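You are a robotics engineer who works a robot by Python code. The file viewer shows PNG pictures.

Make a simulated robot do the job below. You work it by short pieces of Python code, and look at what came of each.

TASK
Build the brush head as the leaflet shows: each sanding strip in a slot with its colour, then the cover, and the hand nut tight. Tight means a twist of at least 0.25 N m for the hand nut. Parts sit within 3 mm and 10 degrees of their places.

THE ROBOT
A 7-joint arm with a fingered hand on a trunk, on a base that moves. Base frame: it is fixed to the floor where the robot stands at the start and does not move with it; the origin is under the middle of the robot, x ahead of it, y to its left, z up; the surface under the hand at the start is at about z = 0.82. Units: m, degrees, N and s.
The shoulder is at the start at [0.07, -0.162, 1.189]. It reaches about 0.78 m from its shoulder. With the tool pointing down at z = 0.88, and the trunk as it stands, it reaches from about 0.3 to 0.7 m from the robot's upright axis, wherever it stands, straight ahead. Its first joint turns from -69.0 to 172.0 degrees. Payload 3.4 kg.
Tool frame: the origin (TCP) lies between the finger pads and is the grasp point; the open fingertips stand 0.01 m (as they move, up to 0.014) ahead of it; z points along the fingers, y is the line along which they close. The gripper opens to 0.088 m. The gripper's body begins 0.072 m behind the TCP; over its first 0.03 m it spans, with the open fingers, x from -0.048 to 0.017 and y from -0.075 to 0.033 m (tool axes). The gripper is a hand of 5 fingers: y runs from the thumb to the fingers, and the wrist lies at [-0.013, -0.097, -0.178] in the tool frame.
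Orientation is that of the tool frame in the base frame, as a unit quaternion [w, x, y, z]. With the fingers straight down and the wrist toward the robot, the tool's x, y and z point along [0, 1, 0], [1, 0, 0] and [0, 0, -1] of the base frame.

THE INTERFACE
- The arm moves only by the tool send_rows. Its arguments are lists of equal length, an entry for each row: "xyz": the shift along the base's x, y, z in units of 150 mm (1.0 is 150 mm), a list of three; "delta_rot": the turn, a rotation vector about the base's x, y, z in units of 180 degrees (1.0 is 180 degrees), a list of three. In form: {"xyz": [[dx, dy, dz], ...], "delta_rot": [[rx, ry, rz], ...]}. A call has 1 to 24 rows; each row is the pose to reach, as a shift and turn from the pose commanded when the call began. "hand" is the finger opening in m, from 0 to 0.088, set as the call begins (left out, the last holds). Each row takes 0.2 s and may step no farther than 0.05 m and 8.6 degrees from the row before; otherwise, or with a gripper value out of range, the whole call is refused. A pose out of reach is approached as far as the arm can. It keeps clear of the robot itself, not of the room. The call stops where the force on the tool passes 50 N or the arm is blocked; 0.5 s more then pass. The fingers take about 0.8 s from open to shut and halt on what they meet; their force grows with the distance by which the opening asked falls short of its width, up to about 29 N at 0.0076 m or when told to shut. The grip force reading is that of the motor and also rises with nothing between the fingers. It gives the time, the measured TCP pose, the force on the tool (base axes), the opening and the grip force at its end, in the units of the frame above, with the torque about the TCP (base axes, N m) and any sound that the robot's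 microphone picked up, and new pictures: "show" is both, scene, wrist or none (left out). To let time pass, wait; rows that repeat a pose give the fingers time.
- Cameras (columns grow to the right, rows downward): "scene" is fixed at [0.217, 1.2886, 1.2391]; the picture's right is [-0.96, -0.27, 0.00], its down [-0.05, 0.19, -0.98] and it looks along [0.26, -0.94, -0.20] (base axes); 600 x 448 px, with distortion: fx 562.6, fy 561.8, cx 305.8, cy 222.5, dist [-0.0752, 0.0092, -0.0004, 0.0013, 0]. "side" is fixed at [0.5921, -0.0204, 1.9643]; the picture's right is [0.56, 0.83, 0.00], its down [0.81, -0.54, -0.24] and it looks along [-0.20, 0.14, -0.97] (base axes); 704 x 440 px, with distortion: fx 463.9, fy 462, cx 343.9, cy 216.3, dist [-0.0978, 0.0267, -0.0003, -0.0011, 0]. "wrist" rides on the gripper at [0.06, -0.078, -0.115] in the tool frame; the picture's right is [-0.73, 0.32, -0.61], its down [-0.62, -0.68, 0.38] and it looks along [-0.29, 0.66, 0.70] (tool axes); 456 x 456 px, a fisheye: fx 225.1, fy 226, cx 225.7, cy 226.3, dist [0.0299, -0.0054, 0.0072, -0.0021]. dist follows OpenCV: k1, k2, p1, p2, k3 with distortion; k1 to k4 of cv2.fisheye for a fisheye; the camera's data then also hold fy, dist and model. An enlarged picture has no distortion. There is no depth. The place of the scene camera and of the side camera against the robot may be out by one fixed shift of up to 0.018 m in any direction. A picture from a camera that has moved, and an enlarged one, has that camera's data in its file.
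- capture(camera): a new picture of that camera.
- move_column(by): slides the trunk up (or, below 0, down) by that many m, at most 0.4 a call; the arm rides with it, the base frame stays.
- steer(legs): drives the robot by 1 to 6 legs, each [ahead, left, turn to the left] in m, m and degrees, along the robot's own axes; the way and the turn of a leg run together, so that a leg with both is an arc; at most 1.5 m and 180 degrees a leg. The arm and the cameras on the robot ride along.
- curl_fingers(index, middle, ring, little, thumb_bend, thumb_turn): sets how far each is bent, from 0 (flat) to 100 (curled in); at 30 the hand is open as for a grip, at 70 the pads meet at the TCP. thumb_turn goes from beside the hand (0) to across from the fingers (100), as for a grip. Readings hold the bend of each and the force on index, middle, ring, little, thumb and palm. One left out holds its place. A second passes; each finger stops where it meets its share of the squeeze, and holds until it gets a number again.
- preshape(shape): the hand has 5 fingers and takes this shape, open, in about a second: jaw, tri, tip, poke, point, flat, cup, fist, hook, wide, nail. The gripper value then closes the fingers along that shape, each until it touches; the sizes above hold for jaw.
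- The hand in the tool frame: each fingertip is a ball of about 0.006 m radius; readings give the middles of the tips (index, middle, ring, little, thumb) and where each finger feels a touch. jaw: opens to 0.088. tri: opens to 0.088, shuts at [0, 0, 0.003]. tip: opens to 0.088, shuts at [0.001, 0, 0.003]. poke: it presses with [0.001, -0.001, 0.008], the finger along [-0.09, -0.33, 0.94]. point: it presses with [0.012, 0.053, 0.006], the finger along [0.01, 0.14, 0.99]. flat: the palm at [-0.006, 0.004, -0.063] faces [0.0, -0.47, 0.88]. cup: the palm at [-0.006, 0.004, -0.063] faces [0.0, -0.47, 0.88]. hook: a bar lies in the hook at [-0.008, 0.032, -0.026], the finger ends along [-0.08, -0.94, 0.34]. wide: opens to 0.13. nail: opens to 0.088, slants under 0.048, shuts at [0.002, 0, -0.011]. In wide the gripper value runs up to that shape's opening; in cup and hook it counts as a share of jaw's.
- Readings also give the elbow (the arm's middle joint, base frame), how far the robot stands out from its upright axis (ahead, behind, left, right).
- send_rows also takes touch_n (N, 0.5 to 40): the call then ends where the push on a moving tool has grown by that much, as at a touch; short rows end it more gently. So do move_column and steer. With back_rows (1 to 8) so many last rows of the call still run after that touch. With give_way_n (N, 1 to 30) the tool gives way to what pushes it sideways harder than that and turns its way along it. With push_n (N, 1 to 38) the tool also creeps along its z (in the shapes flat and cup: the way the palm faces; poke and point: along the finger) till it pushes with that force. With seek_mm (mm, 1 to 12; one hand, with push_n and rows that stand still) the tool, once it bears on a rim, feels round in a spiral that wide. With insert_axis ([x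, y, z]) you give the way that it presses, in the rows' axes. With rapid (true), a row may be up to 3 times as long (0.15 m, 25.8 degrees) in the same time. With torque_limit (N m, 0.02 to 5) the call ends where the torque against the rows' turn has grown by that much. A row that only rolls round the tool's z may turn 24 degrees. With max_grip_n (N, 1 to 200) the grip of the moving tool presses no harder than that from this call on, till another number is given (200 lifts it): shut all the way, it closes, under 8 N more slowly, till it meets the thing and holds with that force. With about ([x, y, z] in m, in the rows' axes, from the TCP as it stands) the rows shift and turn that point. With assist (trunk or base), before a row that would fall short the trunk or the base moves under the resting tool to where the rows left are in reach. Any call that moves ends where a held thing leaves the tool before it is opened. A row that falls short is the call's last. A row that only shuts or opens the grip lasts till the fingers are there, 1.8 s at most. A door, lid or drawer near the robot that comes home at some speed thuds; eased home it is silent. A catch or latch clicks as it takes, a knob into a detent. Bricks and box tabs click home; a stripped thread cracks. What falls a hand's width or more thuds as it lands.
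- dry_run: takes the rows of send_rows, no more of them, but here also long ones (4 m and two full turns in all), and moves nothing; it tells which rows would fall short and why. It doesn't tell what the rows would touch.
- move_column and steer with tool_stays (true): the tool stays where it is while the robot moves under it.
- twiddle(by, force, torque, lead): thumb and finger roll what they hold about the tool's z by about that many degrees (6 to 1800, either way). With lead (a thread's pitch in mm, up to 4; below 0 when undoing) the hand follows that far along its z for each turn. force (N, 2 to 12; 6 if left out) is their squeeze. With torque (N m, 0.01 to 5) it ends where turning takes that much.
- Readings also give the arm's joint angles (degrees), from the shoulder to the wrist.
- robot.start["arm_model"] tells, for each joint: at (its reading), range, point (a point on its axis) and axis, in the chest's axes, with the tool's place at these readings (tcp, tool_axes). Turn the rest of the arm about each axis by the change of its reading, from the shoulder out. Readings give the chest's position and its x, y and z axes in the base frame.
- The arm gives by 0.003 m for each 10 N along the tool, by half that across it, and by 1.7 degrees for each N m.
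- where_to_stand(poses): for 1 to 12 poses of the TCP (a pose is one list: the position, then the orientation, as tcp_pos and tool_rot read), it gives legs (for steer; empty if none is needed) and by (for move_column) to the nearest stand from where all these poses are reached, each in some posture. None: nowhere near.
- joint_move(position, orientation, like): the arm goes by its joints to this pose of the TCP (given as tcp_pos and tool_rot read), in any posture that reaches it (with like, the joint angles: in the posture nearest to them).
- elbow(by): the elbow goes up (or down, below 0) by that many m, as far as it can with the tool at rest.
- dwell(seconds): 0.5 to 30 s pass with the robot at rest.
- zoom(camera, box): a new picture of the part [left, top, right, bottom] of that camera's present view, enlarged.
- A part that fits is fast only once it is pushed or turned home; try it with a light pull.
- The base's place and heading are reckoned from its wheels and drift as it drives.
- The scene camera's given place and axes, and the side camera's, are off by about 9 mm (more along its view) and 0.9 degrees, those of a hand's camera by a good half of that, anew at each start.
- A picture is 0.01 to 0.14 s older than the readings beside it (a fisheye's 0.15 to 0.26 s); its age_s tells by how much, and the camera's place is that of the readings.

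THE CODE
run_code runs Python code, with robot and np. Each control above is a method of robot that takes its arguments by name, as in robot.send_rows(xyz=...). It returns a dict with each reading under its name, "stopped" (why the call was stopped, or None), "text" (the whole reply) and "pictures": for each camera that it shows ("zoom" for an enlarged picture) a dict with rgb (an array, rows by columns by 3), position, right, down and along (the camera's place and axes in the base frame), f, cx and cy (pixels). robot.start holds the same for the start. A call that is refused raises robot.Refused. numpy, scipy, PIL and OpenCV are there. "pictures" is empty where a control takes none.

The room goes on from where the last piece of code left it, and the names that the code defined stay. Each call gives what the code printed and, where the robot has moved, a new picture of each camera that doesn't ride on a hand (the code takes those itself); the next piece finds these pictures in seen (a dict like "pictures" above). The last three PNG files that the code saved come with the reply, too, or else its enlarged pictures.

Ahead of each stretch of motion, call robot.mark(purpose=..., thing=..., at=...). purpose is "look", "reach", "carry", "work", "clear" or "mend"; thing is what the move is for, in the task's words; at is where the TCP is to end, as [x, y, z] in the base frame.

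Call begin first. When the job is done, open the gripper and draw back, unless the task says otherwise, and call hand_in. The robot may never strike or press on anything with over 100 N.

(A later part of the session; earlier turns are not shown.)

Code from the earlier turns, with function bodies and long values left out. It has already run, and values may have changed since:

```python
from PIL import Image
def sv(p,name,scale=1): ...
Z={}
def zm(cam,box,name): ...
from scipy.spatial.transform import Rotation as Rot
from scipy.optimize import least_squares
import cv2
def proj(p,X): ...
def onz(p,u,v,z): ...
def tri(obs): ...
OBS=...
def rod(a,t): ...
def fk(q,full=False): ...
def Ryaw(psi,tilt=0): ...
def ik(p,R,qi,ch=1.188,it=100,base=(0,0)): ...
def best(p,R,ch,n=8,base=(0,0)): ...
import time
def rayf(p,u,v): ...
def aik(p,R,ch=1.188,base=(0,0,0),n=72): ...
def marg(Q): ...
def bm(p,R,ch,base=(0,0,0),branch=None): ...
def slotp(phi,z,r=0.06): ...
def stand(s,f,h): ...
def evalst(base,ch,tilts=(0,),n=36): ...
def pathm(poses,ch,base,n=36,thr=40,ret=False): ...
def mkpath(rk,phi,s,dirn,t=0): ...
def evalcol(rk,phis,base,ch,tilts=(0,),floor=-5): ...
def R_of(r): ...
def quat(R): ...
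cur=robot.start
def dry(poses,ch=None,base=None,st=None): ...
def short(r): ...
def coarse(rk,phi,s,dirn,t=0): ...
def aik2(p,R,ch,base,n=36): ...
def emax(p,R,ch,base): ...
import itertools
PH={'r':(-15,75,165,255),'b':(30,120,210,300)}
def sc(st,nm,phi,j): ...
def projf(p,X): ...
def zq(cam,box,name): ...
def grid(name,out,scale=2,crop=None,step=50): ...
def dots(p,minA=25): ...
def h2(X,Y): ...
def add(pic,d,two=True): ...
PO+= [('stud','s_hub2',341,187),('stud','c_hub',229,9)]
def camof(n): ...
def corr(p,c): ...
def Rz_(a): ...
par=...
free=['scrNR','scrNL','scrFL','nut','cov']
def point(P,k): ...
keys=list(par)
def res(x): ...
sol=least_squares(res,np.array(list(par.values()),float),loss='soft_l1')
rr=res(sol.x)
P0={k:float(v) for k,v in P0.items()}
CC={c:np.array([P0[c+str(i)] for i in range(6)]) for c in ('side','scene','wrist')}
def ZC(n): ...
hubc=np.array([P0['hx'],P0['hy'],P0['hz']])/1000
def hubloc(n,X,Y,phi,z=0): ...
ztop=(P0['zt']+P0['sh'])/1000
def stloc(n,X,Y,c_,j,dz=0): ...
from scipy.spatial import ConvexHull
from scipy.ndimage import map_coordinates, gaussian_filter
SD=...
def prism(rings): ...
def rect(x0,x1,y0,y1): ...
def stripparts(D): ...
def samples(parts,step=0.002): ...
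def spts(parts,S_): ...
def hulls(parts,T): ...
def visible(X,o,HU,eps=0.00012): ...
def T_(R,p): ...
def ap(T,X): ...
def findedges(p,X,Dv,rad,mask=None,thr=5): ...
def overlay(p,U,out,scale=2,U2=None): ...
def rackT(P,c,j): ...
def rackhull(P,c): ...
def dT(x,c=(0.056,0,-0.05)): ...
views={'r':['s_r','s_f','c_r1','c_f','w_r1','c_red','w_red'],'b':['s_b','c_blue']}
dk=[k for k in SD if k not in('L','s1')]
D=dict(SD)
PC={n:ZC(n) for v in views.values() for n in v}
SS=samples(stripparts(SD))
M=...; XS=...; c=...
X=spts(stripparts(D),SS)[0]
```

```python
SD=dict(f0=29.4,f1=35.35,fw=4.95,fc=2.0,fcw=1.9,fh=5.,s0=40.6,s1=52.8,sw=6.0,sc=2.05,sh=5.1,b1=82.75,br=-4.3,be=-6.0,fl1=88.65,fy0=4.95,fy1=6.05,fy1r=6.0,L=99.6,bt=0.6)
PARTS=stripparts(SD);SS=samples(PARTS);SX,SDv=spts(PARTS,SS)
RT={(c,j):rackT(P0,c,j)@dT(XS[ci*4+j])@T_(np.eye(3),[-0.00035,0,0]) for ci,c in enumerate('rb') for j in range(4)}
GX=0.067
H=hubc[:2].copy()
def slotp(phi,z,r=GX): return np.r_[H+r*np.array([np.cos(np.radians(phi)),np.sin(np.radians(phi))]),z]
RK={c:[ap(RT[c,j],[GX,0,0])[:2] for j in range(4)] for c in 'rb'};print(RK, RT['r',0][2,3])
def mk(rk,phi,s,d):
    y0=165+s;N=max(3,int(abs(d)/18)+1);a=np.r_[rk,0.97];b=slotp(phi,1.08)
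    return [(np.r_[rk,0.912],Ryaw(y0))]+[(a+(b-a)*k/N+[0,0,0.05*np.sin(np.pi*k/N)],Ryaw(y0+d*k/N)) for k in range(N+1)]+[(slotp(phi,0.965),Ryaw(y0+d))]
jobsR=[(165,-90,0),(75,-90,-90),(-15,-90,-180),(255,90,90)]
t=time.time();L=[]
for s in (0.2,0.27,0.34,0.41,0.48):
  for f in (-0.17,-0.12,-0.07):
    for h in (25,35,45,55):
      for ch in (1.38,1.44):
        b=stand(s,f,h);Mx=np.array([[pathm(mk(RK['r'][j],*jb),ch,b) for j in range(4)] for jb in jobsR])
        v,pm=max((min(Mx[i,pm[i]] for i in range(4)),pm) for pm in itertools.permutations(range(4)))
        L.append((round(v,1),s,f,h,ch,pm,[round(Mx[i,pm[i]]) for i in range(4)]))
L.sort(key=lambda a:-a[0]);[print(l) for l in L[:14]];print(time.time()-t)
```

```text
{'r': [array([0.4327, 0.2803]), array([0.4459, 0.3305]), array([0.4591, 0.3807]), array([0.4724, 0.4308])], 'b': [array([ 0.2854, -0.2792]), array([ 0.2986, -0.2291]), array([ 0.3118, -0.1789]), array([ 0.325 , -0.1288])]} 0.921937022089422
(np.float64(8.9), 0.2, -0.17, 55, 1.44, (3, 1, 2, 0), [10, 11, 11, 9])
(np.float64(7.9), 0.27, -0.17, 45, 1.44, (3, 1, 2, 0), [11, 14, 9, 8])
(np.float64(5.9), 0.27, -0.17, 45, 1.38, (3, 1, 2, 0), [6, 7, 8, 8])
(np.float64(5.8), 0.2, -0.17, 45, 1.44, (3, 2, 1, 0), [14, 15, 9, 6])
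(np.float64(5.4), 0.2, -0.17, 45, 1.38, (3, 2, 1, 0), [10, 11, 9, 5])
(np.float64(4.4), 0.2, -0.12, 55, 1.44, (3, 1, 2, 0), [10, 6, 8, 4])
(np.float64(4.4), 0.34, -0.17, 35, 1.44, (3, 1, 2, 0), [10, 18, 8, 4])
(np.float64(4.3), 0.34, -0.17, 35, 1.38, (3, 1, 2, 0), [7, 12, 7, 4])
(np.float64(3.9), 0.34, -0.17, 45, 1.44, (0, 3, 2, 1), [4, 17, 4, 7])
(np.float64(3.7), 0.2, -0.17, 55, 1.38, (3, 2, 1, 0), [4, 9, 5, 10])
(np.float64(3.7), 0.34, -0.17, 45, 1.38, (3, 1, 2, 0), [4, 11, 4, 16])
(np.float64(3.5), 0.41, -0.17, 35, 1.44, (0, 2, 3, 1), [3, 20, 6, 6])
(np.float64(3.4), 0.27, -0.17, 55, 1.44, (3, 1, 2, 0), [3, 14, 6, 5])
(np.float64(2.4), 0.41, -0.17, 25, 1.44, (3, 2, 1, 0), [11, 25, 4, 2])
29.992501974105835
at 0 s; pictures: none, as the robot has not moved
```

```python
def variants(c,phi,b,ch,js=(0,3)):
    bst=(-99,'')
    for s in(-90,90):
        if emax(slotp(phi,0.965),Ryaw(phi+s),ch,b)<=max(bst[0],0):continue
        for j in js:
            if emax(np.r_[RK[c][j],0.912],Ryaw(165+s),ch,b)<=max(bst[0],0):continue
            for d in((phi-165)%360,(phi-165)%360-360):
                if abs(d)>230:continue
                v=pathm(mk(RK[c][j],phi,s,d),ch,b)
                if v>bst[0]:bst=(v,f"{'A' if s<0 else 'B'}{j}{d:+d}")
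    return f"{bst[0]:3.0f} {bst[1]:7s}" if bst[0]>0 else ' '*11
print(' '*22,*[f'{p:<11d}' for p in PH['r']+PH['b']])
for s,f in((0.1,0.05),(0.1,-0.1),(0.2,0.0),(0.2,-0.1),(0.3,0.0),(0.3,-0.1),(0.4,0.0),(0.4,-0.1),(0.5,-0.1)):
    for h in(-15,0,15,30,45):
        ch=1.43;b=stand(s,f,h);print(f'{s:4.1f}{f:6.2f}{h:4d}{ch:6.2f}  ',*[variants(c,phi,b,ch,(0,1,2,3)) for c in 'rb' for phi in PH[c]])
```

```text
-15         75          165         255         30          120         210         300        
 0.1  0.05 -15  1.43                 4 A0-90     6 A0+0      6 A0+90     1 B2-135               26 A1+45     1 B2-225 
 0.1  0.05   0  1.43                 5 A0-90    12 A0+0     14 A0+90                            17 A3+45     4 A0+135 
 0.1  0.05  15  1.43                 1 A0-90     4 A0+0     18 A0+90     3 B0-135    1 B2-45    11 A3+45     5 A3+135 
 0.1  0.05  30  1.43     4 A1+180                           17 A0+90     3 B3-135    3 B3-45     8 A3+45              
 0.1  0.05  45  1.43     5 B0-180    6 B0-90     4 B0+0      3 A2+90     2 B0-135    1 B2-45     1 A3+45              
 0.1 -0.10 -15  1.43                                                                11 A3-45    11 A0+45     7 B0+135 
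 0.1 -0.10   0  1.43                                                     8 A1-135   10 A3-45    23 A1+45     5 B0+135 
 0.1 -0.10  15  1.43                13 A0-90    30 A0+0      1 A0+90                10 A3-45    21 A2+45     9 B0+135 
 0.1 -0.10  30  1.43     0 A0-180    8 A0-90    26 A0+0      4 A0+90     2 B1+225    5 B3-45     7 A3+45    10 B0+135 
 0.1 -0.10  45  1.43     1 A2-180    9 A0-90    20 A1+0                  3 B0+225   10 B3-45     8 B0+45     7 B0+135 
 0.2  0.00 -15  1.43     2 A0-180   10 A0-90    24 A0+0      8 A0+90     6 B0+225    4 A3-45    25 A1+45     2 B0+135 
 0.2  0.00   0  1.43                 4 A0-90    16 A0+0     10 A0+90     4 B0+225    2 A3-45    28 A3+45     4 B0+135 
 0.2  0.00  15  1.43                            10 A1+0      6 A0+90     7 B0+225    1 A3-45     2 A2+45     2 B0+135 
 0.2  0.00  30  1.43     3 B0-180    7 B0-90     6 A3+0                  8 B0+225                1 A3+45     3 B0+135 
 0.2  0.00  45  1.43                             3 A0+0                  7 B1+225   10 B3-45                 8 B0+135 
 0.2 -0.10 -15  1.43                 4 A0-90     4 A0+0                 11 A2-135    4 A3-45    12 A2+45    10 B0+135 
 0.2 -0.10   0  1.43                14 A0-90    34 A0+0                  4 A3-135    3 A3-45    21 A2+45    11 B0+135 
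 0.2 -0.10  15  1.43     1 A0-180   10 A0-90    30 A1+0      1 A0+90                 4 A3-45     5 A2+45    11 B0+135 
 0.2 -0.10  30  1.43                 8 A0-90    21 A0+0                  1 B0+225   10 B3-45     7 B0+45     7 B0+135 
 0.2 -0.10  45  1.43     8 A2-180   10 A3-90    10 A0+0                  7 B0+225   18 B1-45     9 B0+45     8 B0+135 
 0.3  0.00 -15  1.43     4 A0-180    8 A0-90    23 A2+0      5 A0+90    14 B0+225    4 A3-45    21 A3+45    17 B0+135 
 0.3  0.00   0  1.43     1 B0-180    3 A0-90    15 A3+0      3 A0+90    15 B0+225    6 A3-45     0 A2+45    13 B0+135 
 0.3  0.00  15  1.43     5 B0-180    5 B0-90    10 A0+0                  5 B1+225    2 A3-45                11 B0+135 
 0.3  0.00  30  1.43                 6 B1-90     5 A1+0                  9 B2+225    6 B2-45                13 B0+135 
 0.3  0.00  45  1.43                             0 A0+0                             13 B1-45                12 B1+135 
 0.3 -0.10 -15  1.43                21 A0-90    31 A0+0                                          5 B0+45    21 B0+135 
 0.3 -0.10   0  1.43     1 A0-180   17 A0-90    37 A0+0                                          2 B1+45    24 B0+135 
 0.3 -0.10  15  1.43     3 A1-180   16 A0-90    26 A1+0                              7 B3-45     8 B0+45    15 B0+135 
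 0.3 -0.10  30  1.43     4 A2-180   12 A0-90    10 A0+0                             19 B2-45    12 B0+45    14 B0+135 
 0.3 -0.10  45  1.43     5 A3-180   10 A0-90     9 B0+0                             19 B2-45    13 B1+45    13 B1+135 
 0.4  0.00 -15  1.43     2 A1-180   13 A0-90    26 A0+0                  9 B0+225                           28 B0+135 
 0.4  0.00   0  1.43     5 B1-180    6 A0-90    19 A0+0      0 A0+90     9 B3+225                6 B1+45    21 B0+135 
 0.4  0.00  15  1.43     2 B3-180    4 B3-90     5 A1+0                  1 B0-135    5 B2-45     4 B1+45    16 B0+135 
 0.4  0.00  30  1.43                 3 A0-90                                        18 B2-45     2 B1+45    11 B1+135 
 0.4  0.00  45  1.43                 7 A0-90                                        13 B3-45     5 B2+45     9 B3+135 
 0.4 -0.10 -15  1.43                27 A0-90    30 A0+0      2 B0+90                             7 B2+45    22 B2+135 
 0.4 -0.10   0  1.43     4 A0-180   26 A0-90    29 A0+0                              6 B1-45    10 B2+45    21 B2+135 
 0.4 -0.10  15  1.43     2 A3-180   21 A0-90    15 A0+0                             17 B3-45    20 B2+45    16 B1+135 
 0.4 -0.10  30  1.43     3 A3-180   16 A0-90     4 B0+0                             21 B2-45    20 B3+45    16 B2+135 
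 0.4 -0.10  45  1.43                14 A0-90    12 B0+0                             20 B3-45    12 B3+45    10 B3+135 
 0.5 -0.10 -15  1.43                35 A0-90    18 A0+0      2 B2+90                 2 B3-45     2 B3+45              
 0.5 -0.10   0  1.43     8 A0-180   33 A0-90    19 A0+0                             16 B3-45    20 B3+45              
 0.5 -0.10  15  1.43     2 A3-180   22 A1-90     4 A0+0                             19 B3-45    19 B3+45              
 0.5 -0.10  30  1.43                17 A3-90    10 B0+0                                                               
 0.5 -0.10  45  1.43                13 A2-90    19 B0+0
at 0 s; pictures: none, as the robot has not moved
```

```python
def mk(rk,phi,s,d,tl=0):
    y0=165+s;N=max(3,int(abs(d)/18)+1);a=np.r_[rk,0.97];b=slotp(phi,1.08)
    return [(np.r_[rk,0.912],Ryaw(y0,tl))]+[(a+(b-a)*k/N+[0,0,0.05*np.sin(np.pi*k/N)],Ryaw(y0+d*k/N,tl)) for k in range(N+1)]+[(slotp(phi,0.965),Ryaw(y0+d,tl))]
def var2(c,phi,j,b,ch,tls,cache):
    bst=(-99,'')
    for tl in tls:
      for s in(-90,90):
        k1=(phi,s,tl);k2=(c,j,s,tl)
        if k1 not in cache:cache[k1]=min(emax(slotp(phi,0.965),Ryaw(phi+s,tl),ch,b),emax(slotp(phi,1.08),Ryaw(phi+s,tl),ch,b))
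        if k2 not in cache:cache[k2]=emax(np.r_[RK[c][j],0.912],Ryaw(165+s,tl),ch,b)
        if min(cache[k1],cache[k2])<=max(bst[0],2):continue
        for d in((phi-165)%360,(phi-165)%360-360):
            if abs(d)>230:continue
            v=pathm(mk(RK[c][j],phi,s,d,tl),ch,b)
            if v>bst[0]+(2 if tl else 0):bst=(v,f"{'A' if s<0 else 'B'}{j}{d:+d}t{tl}")
    return bst
def evs(a):
    s,f,h,ch=a;b=stand(s,f,h);cache={};o=[]
    for c in 'rb':
        Mx=[[var2(c,phi,j,b,ch,(0,-20,20),cache) for j in range(4)] for phi in PH[c]]
        v,_,pm=max((min(Mx[i][pm[i]][0] for i in range(4)),sum(Mx[i][pm[i]][0] for i in range(4)),pm) for pm in itertools.permutations(range(4)))
        o.append((round(float(v)),[f'{PH[c][i]}:{Mx[i][pm[i]][1]}={Mx[i][pm[i]][0]:.0f}' for i in range(4)]))
    return a,o
import os;print(os.cpu_count())
t=time.time();RES=[]
for a in itertools.product((0.22,0.3,0.38,0.46),(-0.05,0.02,0.09),(-40,-25,-10),(1.36,1.43)):
    RES.append(evs(a))
    if time.time()-t>200:print('cut',a);break
for i in(0,1):
    for a,o in sorted(RES,key=lambda r:-r[1][i][0])[:7]:print(a,o[i],o[1-i][0])
    print()
print(time.time()-t)
```

```text
2
(0.3, 0.02, -25, 1.43) (3, ['-15:A2-180t0=3', '75:A0-90t20=19', '165:A3+0t-20=9', '255:A1+90t0=5']) 3
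(0.38, 0.09, -40, 1.43) (3, ['-15:A2-180t0=5', '75:A1-90t20=15', '165:A0+0t20=24', '255:A3+90t0=3']) 5
(0.46, 0.09, -40, 1.43) (3, ['-15:A3-180t0=5', '75:A2-90t20=19', '165:A1+0t0=25', '255:B0+90t20=3']) -99
(0.38, 0.02, -10, 1.43) (2, ['-15:B0-180t0=2', '75:A2-90t20=12', '165:A3+0t20=23', '255:A1+90t0=4']) -99
(0.3, 0.09, -40, 1.43) (1, ['-15:A0-180t0=1', '75:A1-90t20=10', '165:A3+0t-20=5', '255:A2+90t0=6']) 12
(0.38, 0.02, -25, 1.43) (1, ['-15:A3-180t0=4', '75:A2-90t20=20', '165:A0+0t0=26', '255:A1+90t0=1']) -99
(0.46, 0.09, -25, 1.43) (1, ['-15:B0+180t20=1', '75:A1-90t20=12', '165:A3+0t20=20', '255:A2+90t0=1']) -99

(0.3, 0.09, -40, 1.43) (12, ['30:B0+225t0=13', '120:A3-45t20=12', '210:A2+45t-20=29', '300:B1+135t20=16']) 1
(0.3, 0.09, -25, 1.43) (12, ['30:B0+225t0=14', '120:A3-45t20=12', '210:A2+45t-20=25', '300:B1+135t20=15']) -99
(0.3, 0.02, -10, 1.43) (11, ['30:B0+225t0=17', '120:A3-45t20=11', '210:A2+45t-20=20', '300:B1+135t20=18']) -99
(0.22, -0.05, -25, 1.36) (8, ['30:A2-135t0=8', '120:A3-45t20=8', '210:A1+45t-20=28', '300:B0+135t0=8']) -99
(0.3, -0.05, -25, 1.36) (8, ['30:A2-135t0=10', '120:A3-45t0=8', '210:A1+45t-20=17', '300:B0+135t20=19']) -99
(0.22, -0.05, -25, 1.43) (7, ['30:A2-135t0=7', '120:A3-45t0=7', '210:A1+45t-20=27', '300:B0+135t0=12']) -99
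(0.22, 0.02, -25, 1.43) (7, ['30:B0+225t0=7', '120:A3-45t20=14', '210:A2+45t-20=31', '300:B1+135t20=9']) -99

97.59570145606995
at 0 s; pictures: none, as the robot has not moved
```

```python
def endq(p,R,ch,base,dz,n=48,br=None):
    Q=aik(p,R,ch,base,n);Q2=aik(np.array(p)+[0,0,dz],R,ch,base,n)
    if not len(Q) or not len(Q2):return -99,None,None
    def mm(Q):
        m=np.minimum(np.minimum(marg(Q),Q[:,3]-20),np.abs(Q[:,5])-5);k=(m>0)&(Q[:,1]<88)
        if br:k&=np.sign(Q[:,5])==br
        return Q[k],m[k]
    Q,m=mm(Q);Q2,m2=mm(Q2)
    if not len(Q) or not len(Q2):return -99,None,None
    Dm=np.abs(Q[:,None]-Q2[None]).max(-1);V=np.where(Dm<35,np.minimum(m[:,None],m2[None]),-99)
    i,j=np.unravel_index((V-Dm*1e-3).argmax(),V.shape);return V[i,j],Q[i],Q2[j]
ST=list(itertools.product((0.0,0.1,0.2,0.3,0.4,0.5),(-0.15,-0.08,0,0.08),(-30,-15,0,15,30,45),(1.32,1.38,1.44)))
t=time.time();T3={}
for st in ST:
    b=stand(*st[:3]);ch=st[3]
    for s in(-90,90):
        for c in 'rb':
            for j in range(4):T3[st,s,c,j]=endq(np.r_[RK[c][j],0.912],Ryaw(165+s),ch,b,0.05)[0]
            for phi in PH[c]:T3[st,s,phi]=endq(slotp(phi,0.965),Ryaw(phi+s),ch,b,0.115)[0]
print(time.time()-t)
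def sc(st,nm,phi,j): return max((min(T3[st,s,nm,j],T3[st,s,phi])+(1 if s<0 else 0),s) for s in (-90,90))
BS={}
for nm in 'rb':
    for st in ST:BS[nm,st]=max((min(sc(st,nm,phi,j)[0] for phi,j in zip(PH[nm],pm)),sum(sc(st,nm,phi,j)[0] for phi,j in zip(PH[nm],pm)),pm) for pm in itertools.permutations(range(4)))
def shw(nm,st):return [f"{phi}:{'A' if sc(st,nm,phi,j)[1]<0 else 'B'}{j}={sc(st,nm,phi,j)[0]:.0f}" for phi,j in zip(PH[nm],BS[nm,st][2])]
for nm in 'rb':
    for st in sorted(ST,key=lambda s:-BS[nm,s][0])[:8]:print(st,shw(nm,st))
    print()
for st in sorted(ST,key=lambda s:-min(BS['r',s][0],BS['b',s][0]))[:6]:print(st,shw('r',st),shw('b',st))
```

```text
42.444483041763306
(0.4, -0.15, 45, 1.44) ['-15:A3=29', '75:A2=18', '165:B1=18', '255:B0=18']
(0.3, -0.15, 45, 1.44) ['-15:A3=30', '75:A1=17', '165:B2=15', '255:B0=16']
(0.4, -0.15, 45, 1.38) ['-15:A3=31', '75:A2=15', '165:B1=16', '255:B0=19']
(0.4, -0.15, 45, 1.32) ['-15:A3=32', '75:A2=23', '165:B1=15', '255:B0=19']
(0.2, -0.15, 45, 1.44) ['-15:A2=28', '75:A3=22', '165:A1=14', '255:B0=15']
(0.5, -0.08, 45, 1.44) ['-15:A3=27', '75:A2=18', '165:B0=18', '255:B1=14']
(0.5, -0.15, 45, 1.38) ['-15:A3=27', '75:A2=22', '165:B0=23', '255:B1=14']
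(0.3, -0.15, 45, 1.38) ['-15:A3=31', '75:A2=15', '165:A1=18', '255:B0=13']

(0.1, -0.08, 30, 1.44) ['30:B1=18', '120:A3=18', '210:A2=32', '300:B0=27']
(0.0, -0.15, 45, 1.44) ['30:A3=18', '120:A2=34', '210:A1=28', '300:B0=29']
(0.3, 0, -15, 1.44) ['30:B1=15', '120:A2=16', '210:A3=20', '300:B0=22']
(0.1, -0.08, 15, 1.38) ['30:B1=14', '120:A3=19', '210:A2=26', '300:B0=19']
(0.1, -0.15, 45, 1.44) ['30:A2=19', '120:A3=26', '210:B1=14', '300:B0=30']
(0.0, -0.08, 30, 1.38) ['30:B1=14', '120:A2=20', '210:A3=26', '300:B0=17']
(0.0, -0.08, 30, 1.32) ['30:B1=13', '120:A2=15', '210:A3=20', '300:B0=18']
(0.1, -0.08, 15, 1.32) ['30:B1=13', '120:A2=14', '210:A3=21', '300:B0=20']

(0.2, -0.15, 45, 1.38) ['-15:A3=30', '75:A2=21', '165:A0=15', '255:B1=12'] ['30:A3=12', '120:B2=15', '210:B1=13', '300:B0=16']
(0.3, -0.08, 30, 1.44) ['-15:A3=24', '75:A2=13', '165:A0=13', '255:B1=8'] ['30:B3=14', '120:B2=16', '210:B1=10', '300:B0=21']
(0.2, 0, 30, 1.44) ['-15:A3=9', '75:B0=8', '165:A2=10', '255:A1=11'] ['30:B0=24', '120:B3=8', '210:A2=10', '300:B1=18']
(0.1, -0.08, 45, 1.32) ['-15:A3=22', '75:A2=9', '165:A1=10', '255:A0=11'] ['30:A3=8', '120:B1=12', '210:A2=11', '300:B0=11']
(0.2, -0.08, 45, 1.44) ['-15:A3=29', '75:A2=14', '165:A1=12', '255:B0=10'] ['30:A3=17', '120:B2=17', '210:B1=7', '300:B0=19']
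(0.3, -0.08, 15, 1.44) ['-15:A3=12', '75:A2=15', '165:A1=27', '255:B0=7'] ['30:B2=10', '120:A3=8', '210:B0=8', '300:B1=36']
at 0 s; pictures: none, as the robot has not moved
```

```python
def aik2(p,R,ch,base,n=48):
    Q=aik(p,R,ch,base,n)
    if not len(Q): return Q,np.zeros(0)
    m=np.minimum(marg(Q),Q[:,3]-15);k=(m>0)&(Q[:,1]<100)
    return Q[k],m[k]
def evs(a):
    s,f,h,ch=a;b=stand(s,f,h);cache={};o=[]
    for c in 'rb':
        Mx=[[var2(c,phi,j,b,ch,(0,),cache) for j in range(4)] for phi in PH[c]]
        v,_,pm=max((min(Mx[i][pm[i]][0] for i in range(4)),sum(Mx[i][pm[i]][0] for i in range(4)),pm) for pm in itertools.permutations(range(4)))
        o.append((round(float(v)),[f'{PH[c][i]}:{Mx[i][pm[i]][1][:-2]}={Mx[i][pm[i]][0]:.0f}' for i in range(4)]))
    return a,o
t=time.time();RES=[]
for a in itertools.product((0.05,0.12,0.2,0.28),(-0.19,-0.14,-0.09),(42,52,62),(1.38,1.44)):
    RES.append(evs(a))
for i in(0,1):
    for a,o in sorted(RES,key=lambda r:-r[1][i][0])[:6]:print(a,o[i],o[1-i][0])
    print()
for a,o in sorted(RES,key=lambda r:-min(r[1][0][0],r[1][1][0]))[:6]:print(a,o)
print(time.time()-t)
```

```text
(0.12, -0.19, 62, 1.38) (11, ['-15:A2-180=14', '75:A3-90=18', '165:A1+0=11', '255:B0+90=11']) -99
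(0.2, -0.19, 52, 1.38) (11, ['-15:A2-180=11', '75:A3-90=14', '165:B0+0=19', '255:B1+90=11']) -99
(0.2, -0.14, 52, 1.38) (9, ['-15:A2-180=9', '75:A3-90=11', '165:B0+0=14', '255:B1+90=9']) -99
(0.28, -0.19, 42, 1.38) (9, ['-15:A3-180=10', '75:A2-90=11', '165:B1+0=13', '255:B0+90=9']) -99
(0.28, -0.19, 42, 1.44) (9, ['-15:A3-180=11', '75:A2-90=17', '165:B1+0=12', '255:B0+90=9']) -99
(0.12, -0.14, 62, 1.38) (8, ['-15:A3-180=17', '75:A2-90=13', '165:A1+0=8', '255:B0+90=9']) -99

(0.12, -0.14, 42, 1.38) (9, ['30:A2+225=9', '120:B3-45=9', '210:B1+45=12', '300:B0+135=9']) 2
(0.05, -0.14, 52, 1.38) (7, ['30:A2+225=11', '120:A3-45=7', '210:B1+45=14', '300:B0+135=10']) -99
(0.05, -0.14, 62, 1.38) (7, ['30:A3+225=12', '120:B2-45=7', '210:B1+45=13', '300:B0+135=7']) -99
(0.2, -0.09, 42, 1.44) (7, ['30:B1+225=8', '120:B3-45=16', '210:B2+45=9', '300:B0+135=7']) 6
(0.05, -0.09, 42, 1.38) (6, ['30:A1+225=7', '120:B3-45=6', '210:A2+45=6', '300:B0-225=8']) -99
(0.12, -0.14, 52, 1.38) (6, ['30:A3+225=13', '120:B2-45=10', '210:B1+45=12', '300:B0+135=6']) 1

(0.12, -0.09, 52, 1.44) [(7, ['-15:A1-180=7', '75:A2-90=12', '165:A0+0=15', '255:A3+90=12']), (6, ['30:B2-135=13', '120:B3-45=13', '210:B0+45=10', '300:B1-225=6'])]
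(0.2, -0.09, 42, 1.44) [(6, ['-15:A1-180=6', '75:A0-90=11', '165:A3+0=11', '255:A2+90=6']), (7, ['30:B1+225=8', '120:B3-45=16', '210:B2+45=9', '300:B0+135=7'])]
(0.05, -0.09, 52, 1.38) [(3, ['-15:A2-180=3', '75:A0-90=9', '165:A1+0=15', '255:A3+90=4']), (5, ['30:A1+225=9', '120:B3-45=10', '210:B2+45=5', '300:B0+135=6'])]
(0.05, -0.09, 62, 1.38) [(5, ['-15:A1-180=11', '75:A2-90=15', '165:A3+0=11', '255:A0+90=5']), (3, ['30:A3+225=11', '120:B1-45=3', '210:B2+45=4', '300:B0-225=10'])]
(0.12, -0.09, 42, 1.38) [(3, ['-15:A0-180=3', '75:A1-90=4', '165:A2+0=15', '255:A3+90=6']), (4, ['30:A2+225=10', '120:B1-45=5', '210:B3+45=4', '300:B0+135=6'])]
(0.12, -0.09, 42, 1.44) [(3, ['-15:A1-180=3', '75:A0-90=7', '165:A2+0=21', '255:A3+90=6']), (5, ['30:B0+225=6', '120:B3-45=14', '210:B2+45=6', '300:B1+135=5'])]
53.969839096069336
at 0 s; pictures: none, as the robot has not moved
```

```python
def cyc(c,j,phi,s,d,yfrom):
    y0=165+s;rk=RK[c][j];a=np.r_[rk,0.97];b=slotp(phi,1.08);P_=[]
    N=max(1,int(np.ceil(abs(y0-yfrom)/70)))
    for k in range(1,N+1):P_.append((np.r_[rk,1.12],Ryaw(yfrom+(y0-yfrom)*k/N)))
    P_+=[(np.r_[rk,0.912],Ryaw(y0)),(a,Ryaw(y0))];N=max(1,int(np.ceil(abs(d)/60)))
    P_+=[(a+(b-a)*k/N+[0,0,0.05*np.sin(np.pi*k/N)],Ryaw(y0+d*k/N)) for k in range(1,N+1)]
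    return P_+[(slotp(phi,0.965),Ryaw(y0+d))]
for st in((0.2,-0.17,50,1.40),(0.14,-0.12,52,1.43)):
    b=stand(*st[:3]);print(st)
    for c,j,phi,s,d in(('r',0,165,-90,0),('r',1,165,-90,0),('r',3,75,-90,-90),('r',2,75,-90,-90),('r',2,-15,-90,-180),('r',3,-15,-90,-180),('r',0,255,-90,90),('r',1,255,-90,90),('r',0,255,-270,90),('r',1,255,-270,90)):
        print(j,phi,s,short(dry(cyc(c,j,phi,s,d,st[2]),st[3],b))[:130])
```

```text
(0.2, -0.17, 50, 1.4)
0 165 -90 every row is in reach
1 165 -90 every row is in reach
3 75 -90 every row is in reach
2 75 -90 every row is in reach
2 -15 -90 would fall short: row 7 (row 7: joint 1 at its end (1 is at the shoulder); short by 0.077 m and 0.0 degrees; another posture of th
3 -15 -90 would fall short: row 5, 6, 7 (row 5: joint 3, 6 at its end (1 is at the shoulder); short by 0.004 m and 2.0 degrees; another post
0 255 -90 would fall short: row 5, 6 (row 5: joint 6, 7 at its end (1 is at the shoulder); short by 0.013 m and 4.0 degrees; the last pose i
1 255 -90 would fall short: row 5, 6 (row 5: joint 6, 7 at its end (1 is at the shoulder); short by 0.009 m and 4.0 degrees; the last pose i
0 255 -270 would fall short: row 2, 3, 4, 5, 6, 7, 8 (row 2: joint 3, 6 at its end (1 is at the shoulder); short by 0.001 m and 42.0 degrees;
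1 255 -270 would fall short: row 2, 3, 4, 6, 7, 8 (row 2: joint 3, 6 at its end (1 is at the shoulder); short by 0.003 m and 14.0 degrees; an
(0.14, -0.12, 52, 1.43)
0 165 -90 would fall short: row 5 (row 5: joint 3 at its end (1 is at the shoulder); short by 0.036 m and 0.0 degrees; another posture of th
1 165 -90 every row is in reach
3 75 -90 every row is in reach
2 75 -90 every row is in reach
2 -15 -90 would fall short: row 6 (row 6: joint 3, 6 at its end (1 is at the shoulder); short by 0.099 m and 52.0 degrees; another posture o
3 -15 -90 would fall short: row 6 (row 6: joint 3, 6 at its end (1 is at the shoulder); short by 0.093 m and 43.0 degrees; another posture o
0 255 -90 every row is in reach
1 255 -90 every row is in reach
0 255 -270 would fall short: row 2, 3, 4, 5, 6, 7, 8 (row 2: joint 3, 6 at its end (1 is at the shoulder); short by 0.003 m and 15.0 degrees;
1 255 -270 would fall short: row 3, 4, 6, 7 (row 3: joint 3, 6, 7 at its end (1 is at the shoulder); short by 0.002 m and 23.0 degrees; anoth
at 0 s; pictures: scene, side
```

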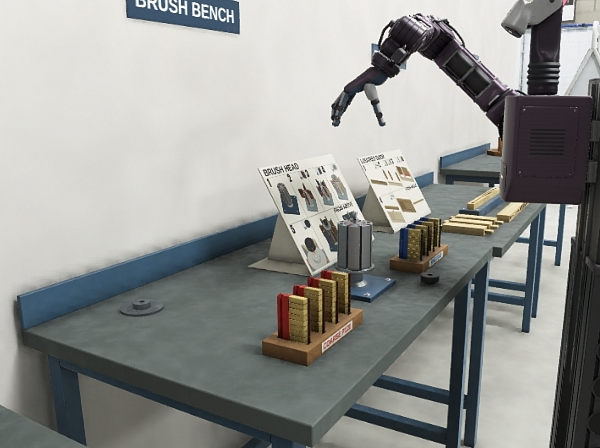

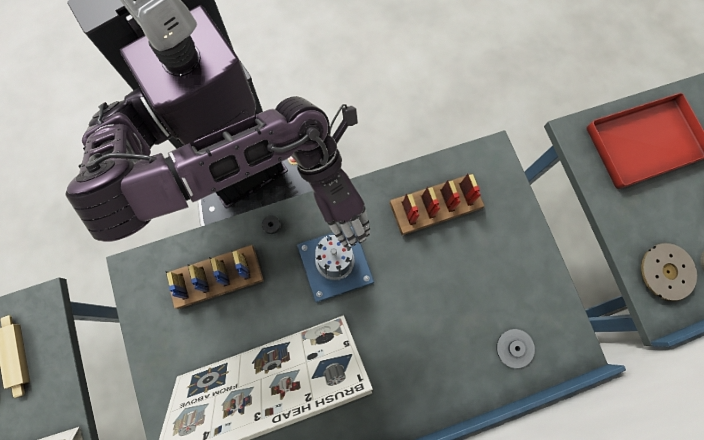

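```python
def okd(P_,ch,b):
    return short(dry(P_,ch,b)).startswith('every')
def cyc2(c,j,phi,s,d,yfrom,ex=8):
    P_=cyc(c,j,phi,s,d,yfrom);p,R=P_[-1];return P_+[(p,Rz_(np.sign(d)*ex)@R)]
J=[('r',0,255,-90,90),('r',1,165,-90,0),('r',2,75,-90,-90),('r',3,-15,-90,-180),('b',0,300,-270,135),('b',1,30,-270,225),('b',3,30,-90,-135),('b',3,120,-90,-45),('b',3,120,-270,-45),('b',2,210,-90,45),('b',2,210,-270,45)]
print(' '*24,*[f"{j[2]}{'A' if j[3]==-90 else 'B'}".ljust(5) for j in J]);t=time.time()
for st in[(0.12,0.04,0,1.40),(0.15,0.04,5,1.43),(0.2,0.04,-5,1.40),(0.25,0.04,-15,1.40),(0.3,0.04,-15,1.43),(0.3,0.05,-30,1.43),(0.3,-0.05,-15,1.40),(0.35,0,-15,1.43),(0.4,0,-15,1.43),(0.4,-0.1,0,1.43),(0.4,-0.1,15,1.43),(0.45,-0.08,-15,1.43),(0.5,-0.1,0,1.43),(0.5,0,-15,1.43),(0.5,-0.05,-30,1.43),(0.55,-0.08,0,1.40),(0.2,-0.08,-15,1.38),(0.1,-0.1,0,1.38)]:
    b=stand(*st[:3]);print(str(st).ljust(24),*[('ok' if okd(cyc2(*j,st[2]),st[3],b) else '-').ljust(5) for j in J])
print(time.time()-t)
```

```text
                         255A  165A  75A   -15A  300B  30B   30A   120A  120B  210A  210B 
(0.12, 0.04, 0, 1.4)     ok    ok    -     -     -     -     -     -     -     -     -    
(0.15, 0.04, 5, 1.43)    ok    ok    ok    -     -     -     -     -     -     -     -    
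(0.2, 0.04, -5, 1.4)     ok    ok    ok    -     -     -     -     -     -     -     -    
(0.25, 0.04, -15, 1.4)   -     ok    ok    -     -     -     -     -     -     -     -    
(0.3, 0.04, -15, 1.43)   -     ok    ok    -     -     -     -     -     -     -     -    
(0.3, 0.05, -30, 1.43)   -     ok    ok    -     ok    ok    ok    ok    -     ok    -    
(0.3, -0.05, -15, 1.4)   -     ok    ok    ok    ok    -     ok    ok    -     ok    -    
(0.35, 0, -15, 1.43)     -     ok    ok    ok    -     -     ok    ok    -     -     -    
(0.4, 0, -15, 1.43)      -     -     ok    ok    -     -     -     -     -     -     -    
(0.4, -0.1, 0, 1.43)     -     ok    ok    ok    -     -     -     -     -     -     -    
(0.4, -0.1, 15, 1.43)    -     ok    ok    ok    -     -     -     -     -     -     -    
(0.45, -0.08, -15, 1.43) -     -     ok    ok    -     -     -     -     -     -     ok   
(0.5, -0.1, 0, 1.43)     -     ok    ok    ok    -     -     -     -     -     -     -    
(0.5, 0, -15, 1.43)      -     ok    ok    ok    -     -     -     -     -     -     -    
(0.5, -0.05, -30, 1.43)  -     ok    ok    -     -     -     -     -     -     -     -    
(0.55, -0.08, 0, 1.4)    -     ok    ok    ok    -     -     -     -     -     -     -    
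(0.2, -0.08, -15, 1.38)  -     ok    -     -     -     -     ok    ok    -     ok    -    
(0.1, -0.1, 0, 1.38)     -     -     -     -     -     -     ok    ok    -     ok    -    
102.32134556770325
at 0 s; pictures: scene, side
```

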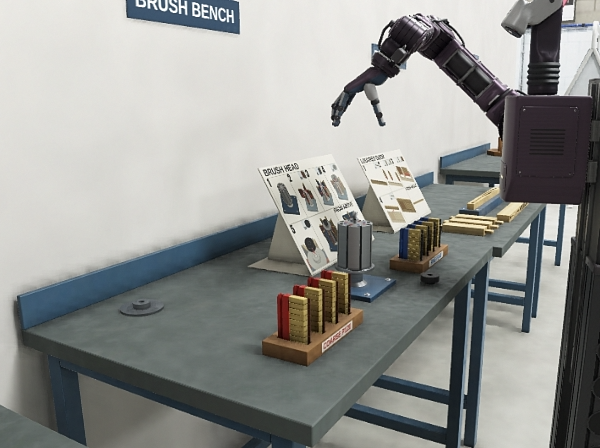

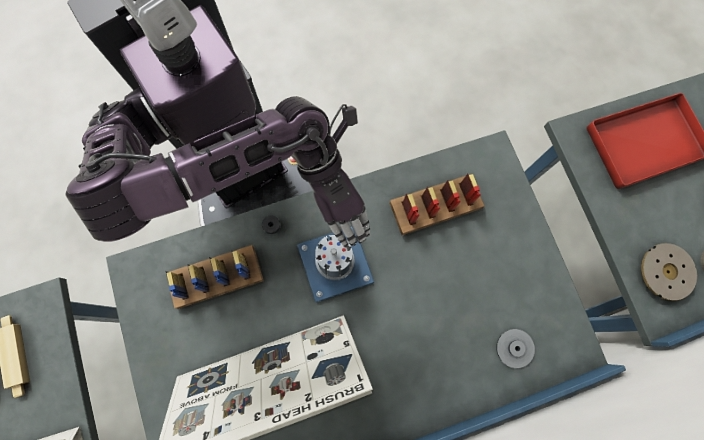

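```python
HD=dict(R=39.85,r0=28.8,r1=35.8,w=5.43,n=2.5,rd=22.47,dr=4.0,dz=0.2,L=99.6,Rf=45.,st=25.7,sr=5.)
def hubpts(D):
    X=[];Dv=[];kind=[]
    def seg(a,b,n,k):
        a=np.array(a,float);b=np.array(b,float)
        for t in (np.arange(n)+1)/(n+1):X.append(a+(b-a)*t);Dv.append((b-a)/np.linalg.norm(b-a));kind.append(k)
    rn=np.sqrt(D['R']**2-D['n']**2)
    for s in(-1,1):
        seg((D['r0'],s*D['w'],0),(D['r1'],s*D['w'],0),3,0);seg((D['r1'],s*D['w'],0),(D['r1'],s*D['n'],0),1,0);seg((D['r1'],s*D['n'],0),(rn,s*D['n'],0),2,0)
        seg((rn,s*D['n'],0),(rn,s*D['n'],-D['L']),16,2)
    seg((D['r0'],-D['w'],0),(D['r0'],D['w'],0),5,0)
    for a in np.radians(np.linspace(7,38,9)):X.append([D['R']*np.cos(a),D['R']*np.sin(a),0]);Dv.append([-np.sin(a),np.cos(a),0]);kind.append(3)
    for a in np.radians(np.arange(0,360,30)):X.append([D['rd']+D['dr']*np.cos(a),D['dr']*np.sin(a),D['dz']]);Dv.append([-np.sin(a),np.cos(a),0]);kind.append(1)
    X=np.array(X)/1000;Dv=np.array(Dv);n=len(X)
    return np.vstack([X@Rz_(45*k).T for k in range(8)]),np.vstack([Dv@Rz_(45*k).T for k in range(8)]),np.tile(kind,8),np.repeat(np.arange(8),n)
def cyl(r,z0,z1,n=24):
    a=np.linspace(0,2*np.pi,n,endpoint=False);return np.array([[r*np.cos(t),r*np.sin(t),z] for z in(z0,z1) for t in a])/1000
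def hubhulls(T): return [ConvexHull(ap(T,cyl(39.4,-100,-0.1))).equations,ConvexHull(ap(T,cyl(5.5,0,26))).equations]
HT=T_(Rz_(P0['ha']),hubc)
hk=['R','r0','r1','w','n','rd','dr'];hv=['w_h1','s_hub2','c_h1'];PC.update({n:ZC(n) for n in hv});xh=np.zeros(6)
for rad in(4,2.5):
    X,Dv,kind,sl=hubpts(HD);T=HT@dT(xh,(0,0,0));M=[]
    for n in hv:
        Xw=ap(T,X);u,nn,ok=findedges(PC[n],Xw,Dv@T[:3,:3].T,rad);ok&=visible(Xw,PC[n]['position'],hubhulls(T));M.append((n,ok,u[ok],nn[ok]))
    def rs(x):
        DD=dict(HD);DD.update(zip(hk,x[6:]));X=ap(HT@dT(x[:6],(0,0,0)),hubpts(DD)[0])
        return np.concatenate([((proj(PC[n],X[ok])-u)*nn).sum(1) for n,ok,u,nn in M])
    so=least_squares(rs,np.r_[xh,[HD[k] for k in hk]],loss='cauchy',f_scale=0.5);xh=so.x[:6];HD.update(zip(hk,map(float,so.x[6:])));print(np.median(abs(so.fun)),so.x.round(2))
HX,HDv,HK,HSL=hubpts(HD)
overlay(PC['w_h1'],proj(PC['w_h1'],ap(HT@dT(xh,(0,0,0)),HX[M[0][1]])),'a.png')

LOG=[]
def upd(r,show=True):
    global cur
    cur=r;LOG.append({k:v for k,v in r.items() if k not in('pictures','text')})
    if show:
        R=R_of(r);print('t',r['time_s'],'stop',r['stopped'],'tcp',r['tcp_pos'],'yaw %.1f'%np.degrees(np.arctan2(R[1,1],R[0,1])),'F',r['contact_force'],'w',r['gripper_width'],'gf',r['grip_force'],'q',r['joint angles'],'ch',r['chest position'][2])
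        ex=[k for k in r if k not in robot.start and k!='pictures']
        if ex:print({k:r[k] for k in ex})
    return r
def Tcur(): return T_(R_of(cur),cur['tcp_pos'])
def path(way,vmax=0.045,wmax=8.3,blend=0.03,ease=True,nmin=1):
    # way: list of (p,R) from the present pose; corners rounded; returns row poses
    ps=[np.array(cur['tcp_pos'],float)]+[np.array(p,float) for p,R in way];Rs=[R_of(cur)]+[R for p,R in way];Pd=[];Rd=[]
    for i in range(len(ps)-1):
        rv=Rot.from_matrix(Rs[i+1]@Rs[i].T).as_rotvec();c=max(np.linalg.norm(ps[i+1]-ps[i])/vmax,np.degrees(np.linalg.norm(rv))/wmax,0.05);n=int(np.ceil(c*20))
        for t in np.arange(n)/n:Pd.append(ps[i]+(ps[i+1]-ps[i])*t);Rd.append(Rot.from_rotvec(rv*t).as_matrix()@Rs[i])
    Pd.append(ps[-1]);Rd.append(Rs[-1]);Pd=np.array(Pd);Rd=np.array(Rd);k=int(blend/vmax*20)
    if k>0 and len(way)>1:
        Pd=np.vstack([[Pd[0]]*2*k,Pd,[Pd[-1]]*2*k]);Rd=np.vstack([[Rd[0]]*2*k,Rd,[Rd[-1]]*2*k]);w=np.ones(2*k+1)/(2*k+1)
        Pd=np.stack([np.convolve(Pd[:,i],w,'valid') for i in range(3)],1);Rf=Rd.reshape(-1,9);Rd=np.stack([np.convolve(Rf[:,i],w,'valid') for i in range(9)],1).reshape(-1,3,3)
    Rd=Rot.from_matrix(Rd);c=np.r_[0,np.cumsum(np.maximum(np.linalg.norm(np.diff(Pd,axis=0),axis=1)/vmax,np.degrees((Rd[1:]*Rd[:-1].inv()).magnitude())/wmax)+1e-9)]
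    n=max(nmin,int(np.ceil(c[-1])));steps=np.ones(n)
    if ease and n>=3 and (n+2<=24 or n>24):steps=np.r_[0.5,np.ones(n-1),0.55,0.25]
    s=np.cumsum(steps)/steps.sum()*c[-1];from scipy.spatial.transform import Slerp
    sl=Slerp(c,Rd);s=np.minimum(s,c[-1]);return [(np.array([np.interp(t,c,Pd[:,i]) for i in range(3)]),sl(t).as_matrix()) for t in s]
def rows(P_):
    p0=np.array(cur['tcp_pos']);R0=R_of(cur)
    return dict(xyz=[((p-p0)/0.15).tolist() for p,R in P_],delta_rot=[(Rot.from_matrix(R@R0.T).as_rotvec()/np.pi).tolist() for p,R in P_])
def go(way,vmax=0.045,wmax=8.2,blend=0.03,ease=True,nmin=1,check=True,**kw):
    P_=path(way,vmax,wmax,blend,ease,nmin)
    if check:
        t=short(robot.dry_run(**rows(P_ if len(P_)<=24 else P_[::-1][::2][::-1])))
        if not t.startswith('every'):raise RuntimeError(t)
    nch=int(np.ceil(len(P_)/24))
    for ix in np.array_split(np.arange(len(P_)),nch):
        r=upd(robot.send_rows(**rows([P_[i] for i in ix]),**kw));kw.pop('hand',None)
        if r['stopped']:break
    return r
```

```text
0.197014956074775 [ 0.02  0.02 -0.17 -0.01 -0.02  0.   39.86 28.93 35.74  5.41  2.43 22.45  4.11]
0.19846189110889728 [ 0.02  0.02 -0.17 -0.01 -0.02  0.   39.85 28.93 35.74  5.4   2.43 22.45  4.11]
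at 0 s; pictures: a.png
```

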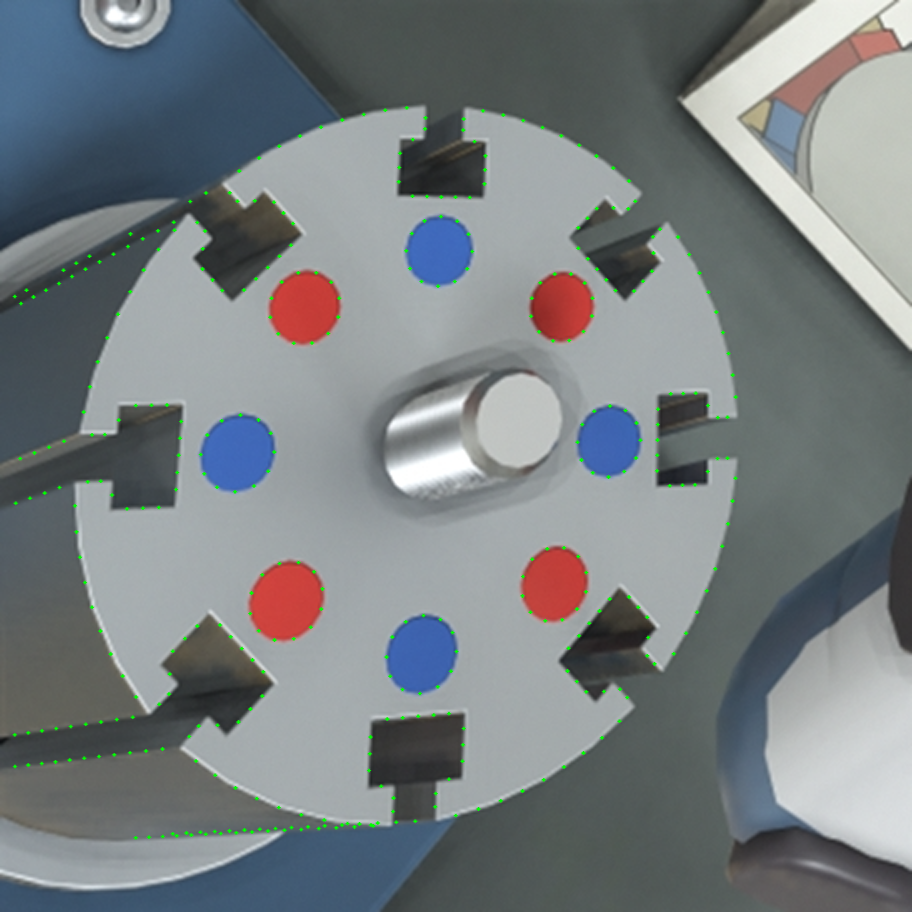

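```python
b1=stand(0.17,0.04,0);print(b1)
robot.mark(purpose="reach",thing="red sanding strip",at=[0.433,0.280,0.914])
upd(robot.move_column(by=0.22,tool_stays=True))
upd(robot.steer(legs=[[float(b1[0]),float(b1[1]),0]]));print(cur['robot x, y, heading'],cur['chest position'],cur['chest axes'])
upd(robot.preshape(shape="tri"));print(cur['text'])
sv(robot.capture(camera='wrist')['pictures']['wrist'],'a.png',2)
```

```text
(np.float64(0.08344071523242533), np.float64(0.15341983913921078), 0)
t 3.7 stop None tcp [0.4276, 0.0977, 1.2023] yaw -0.2 F [-0.4, 0.0, 0.0] w 0.0877 gf 0.2 q [114.5, -0.5, -118.2, 114.3, 65.8, -70.7, 122.3] ch 1.407
t 5.7 stop None tcp [0.5146, 0.2478, 1.203] yaw -0.2 F [0.4, -0.1, 0.8] w 0.0877 gf 0.1 q [114.6, -0.5, -118.1, 114.3, 65.9, -70.7, 122.2] ch 1.4073
[0.0829, 0.1514, -0.1] [0.087, 0.1497, 1.4073] [[1.0, -0.0024, -0.0014], [0.0024, 1.0, -0.0004], [0.0015, 0.0004, 1.0]]
t 6.6 stop None tcp [0.5123, 0.2471, 1.2031] yaw -0.2 F [0.8, 0.1, -0.1] w 0.0863 gf 0.1 q [114.6, -0.5, -118.1, 114.3, 65.9, -70.7, 122.2] ch 1.4085
time_s: 6.6
tcp_pos: [0.5123, 0.2471, 1.2031]
tool_rot: [-0.001, 0.708, 0.706, 0.001]
contact_force: [0.8, 0.1, -0.1]
wrist_torque: [-0.03, -0.01, -0.01]
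gripper_width: 0.0863
grip_force: 0.1
shape: tri
bend: [31.0, 30.0, 93.0, 93.0, 30.0, 97.0]
finger forces: [0.0, 0.0, 0.0, 0.0, 0.0, 0.0]
fingertips: [[0.007, 0.049, 0.0021], [-0.007, 0.0501, 0.0027], [-0.0214, -0.007, -0.0444], [-0.0314, -0.0079, -0.048], [-0.0004, -0.0494, 0.0009]]
joint angles: [114.6, -0.5, -118.1, 114.3, 65.9, -70.7, 122.2]
elbow: [0.4416, 0.0176, 1.5214]
trunk travel left (down, up): [-0.893, 0.047]
robot x, y, heading: [0.0829, 0.1515, -0.1]
stands out: [0.491, 0.261, 0.261, 0.261]
chest position: [0.0851, 0.1488, 1.4085]
chest axes: [[1.0, -0.0025, -0.0007], [0.0025, 1.0, 0.0006], [0.0007, -0.0006, 1.0]]
at 7 s; pictures: scene, side, a.png
```

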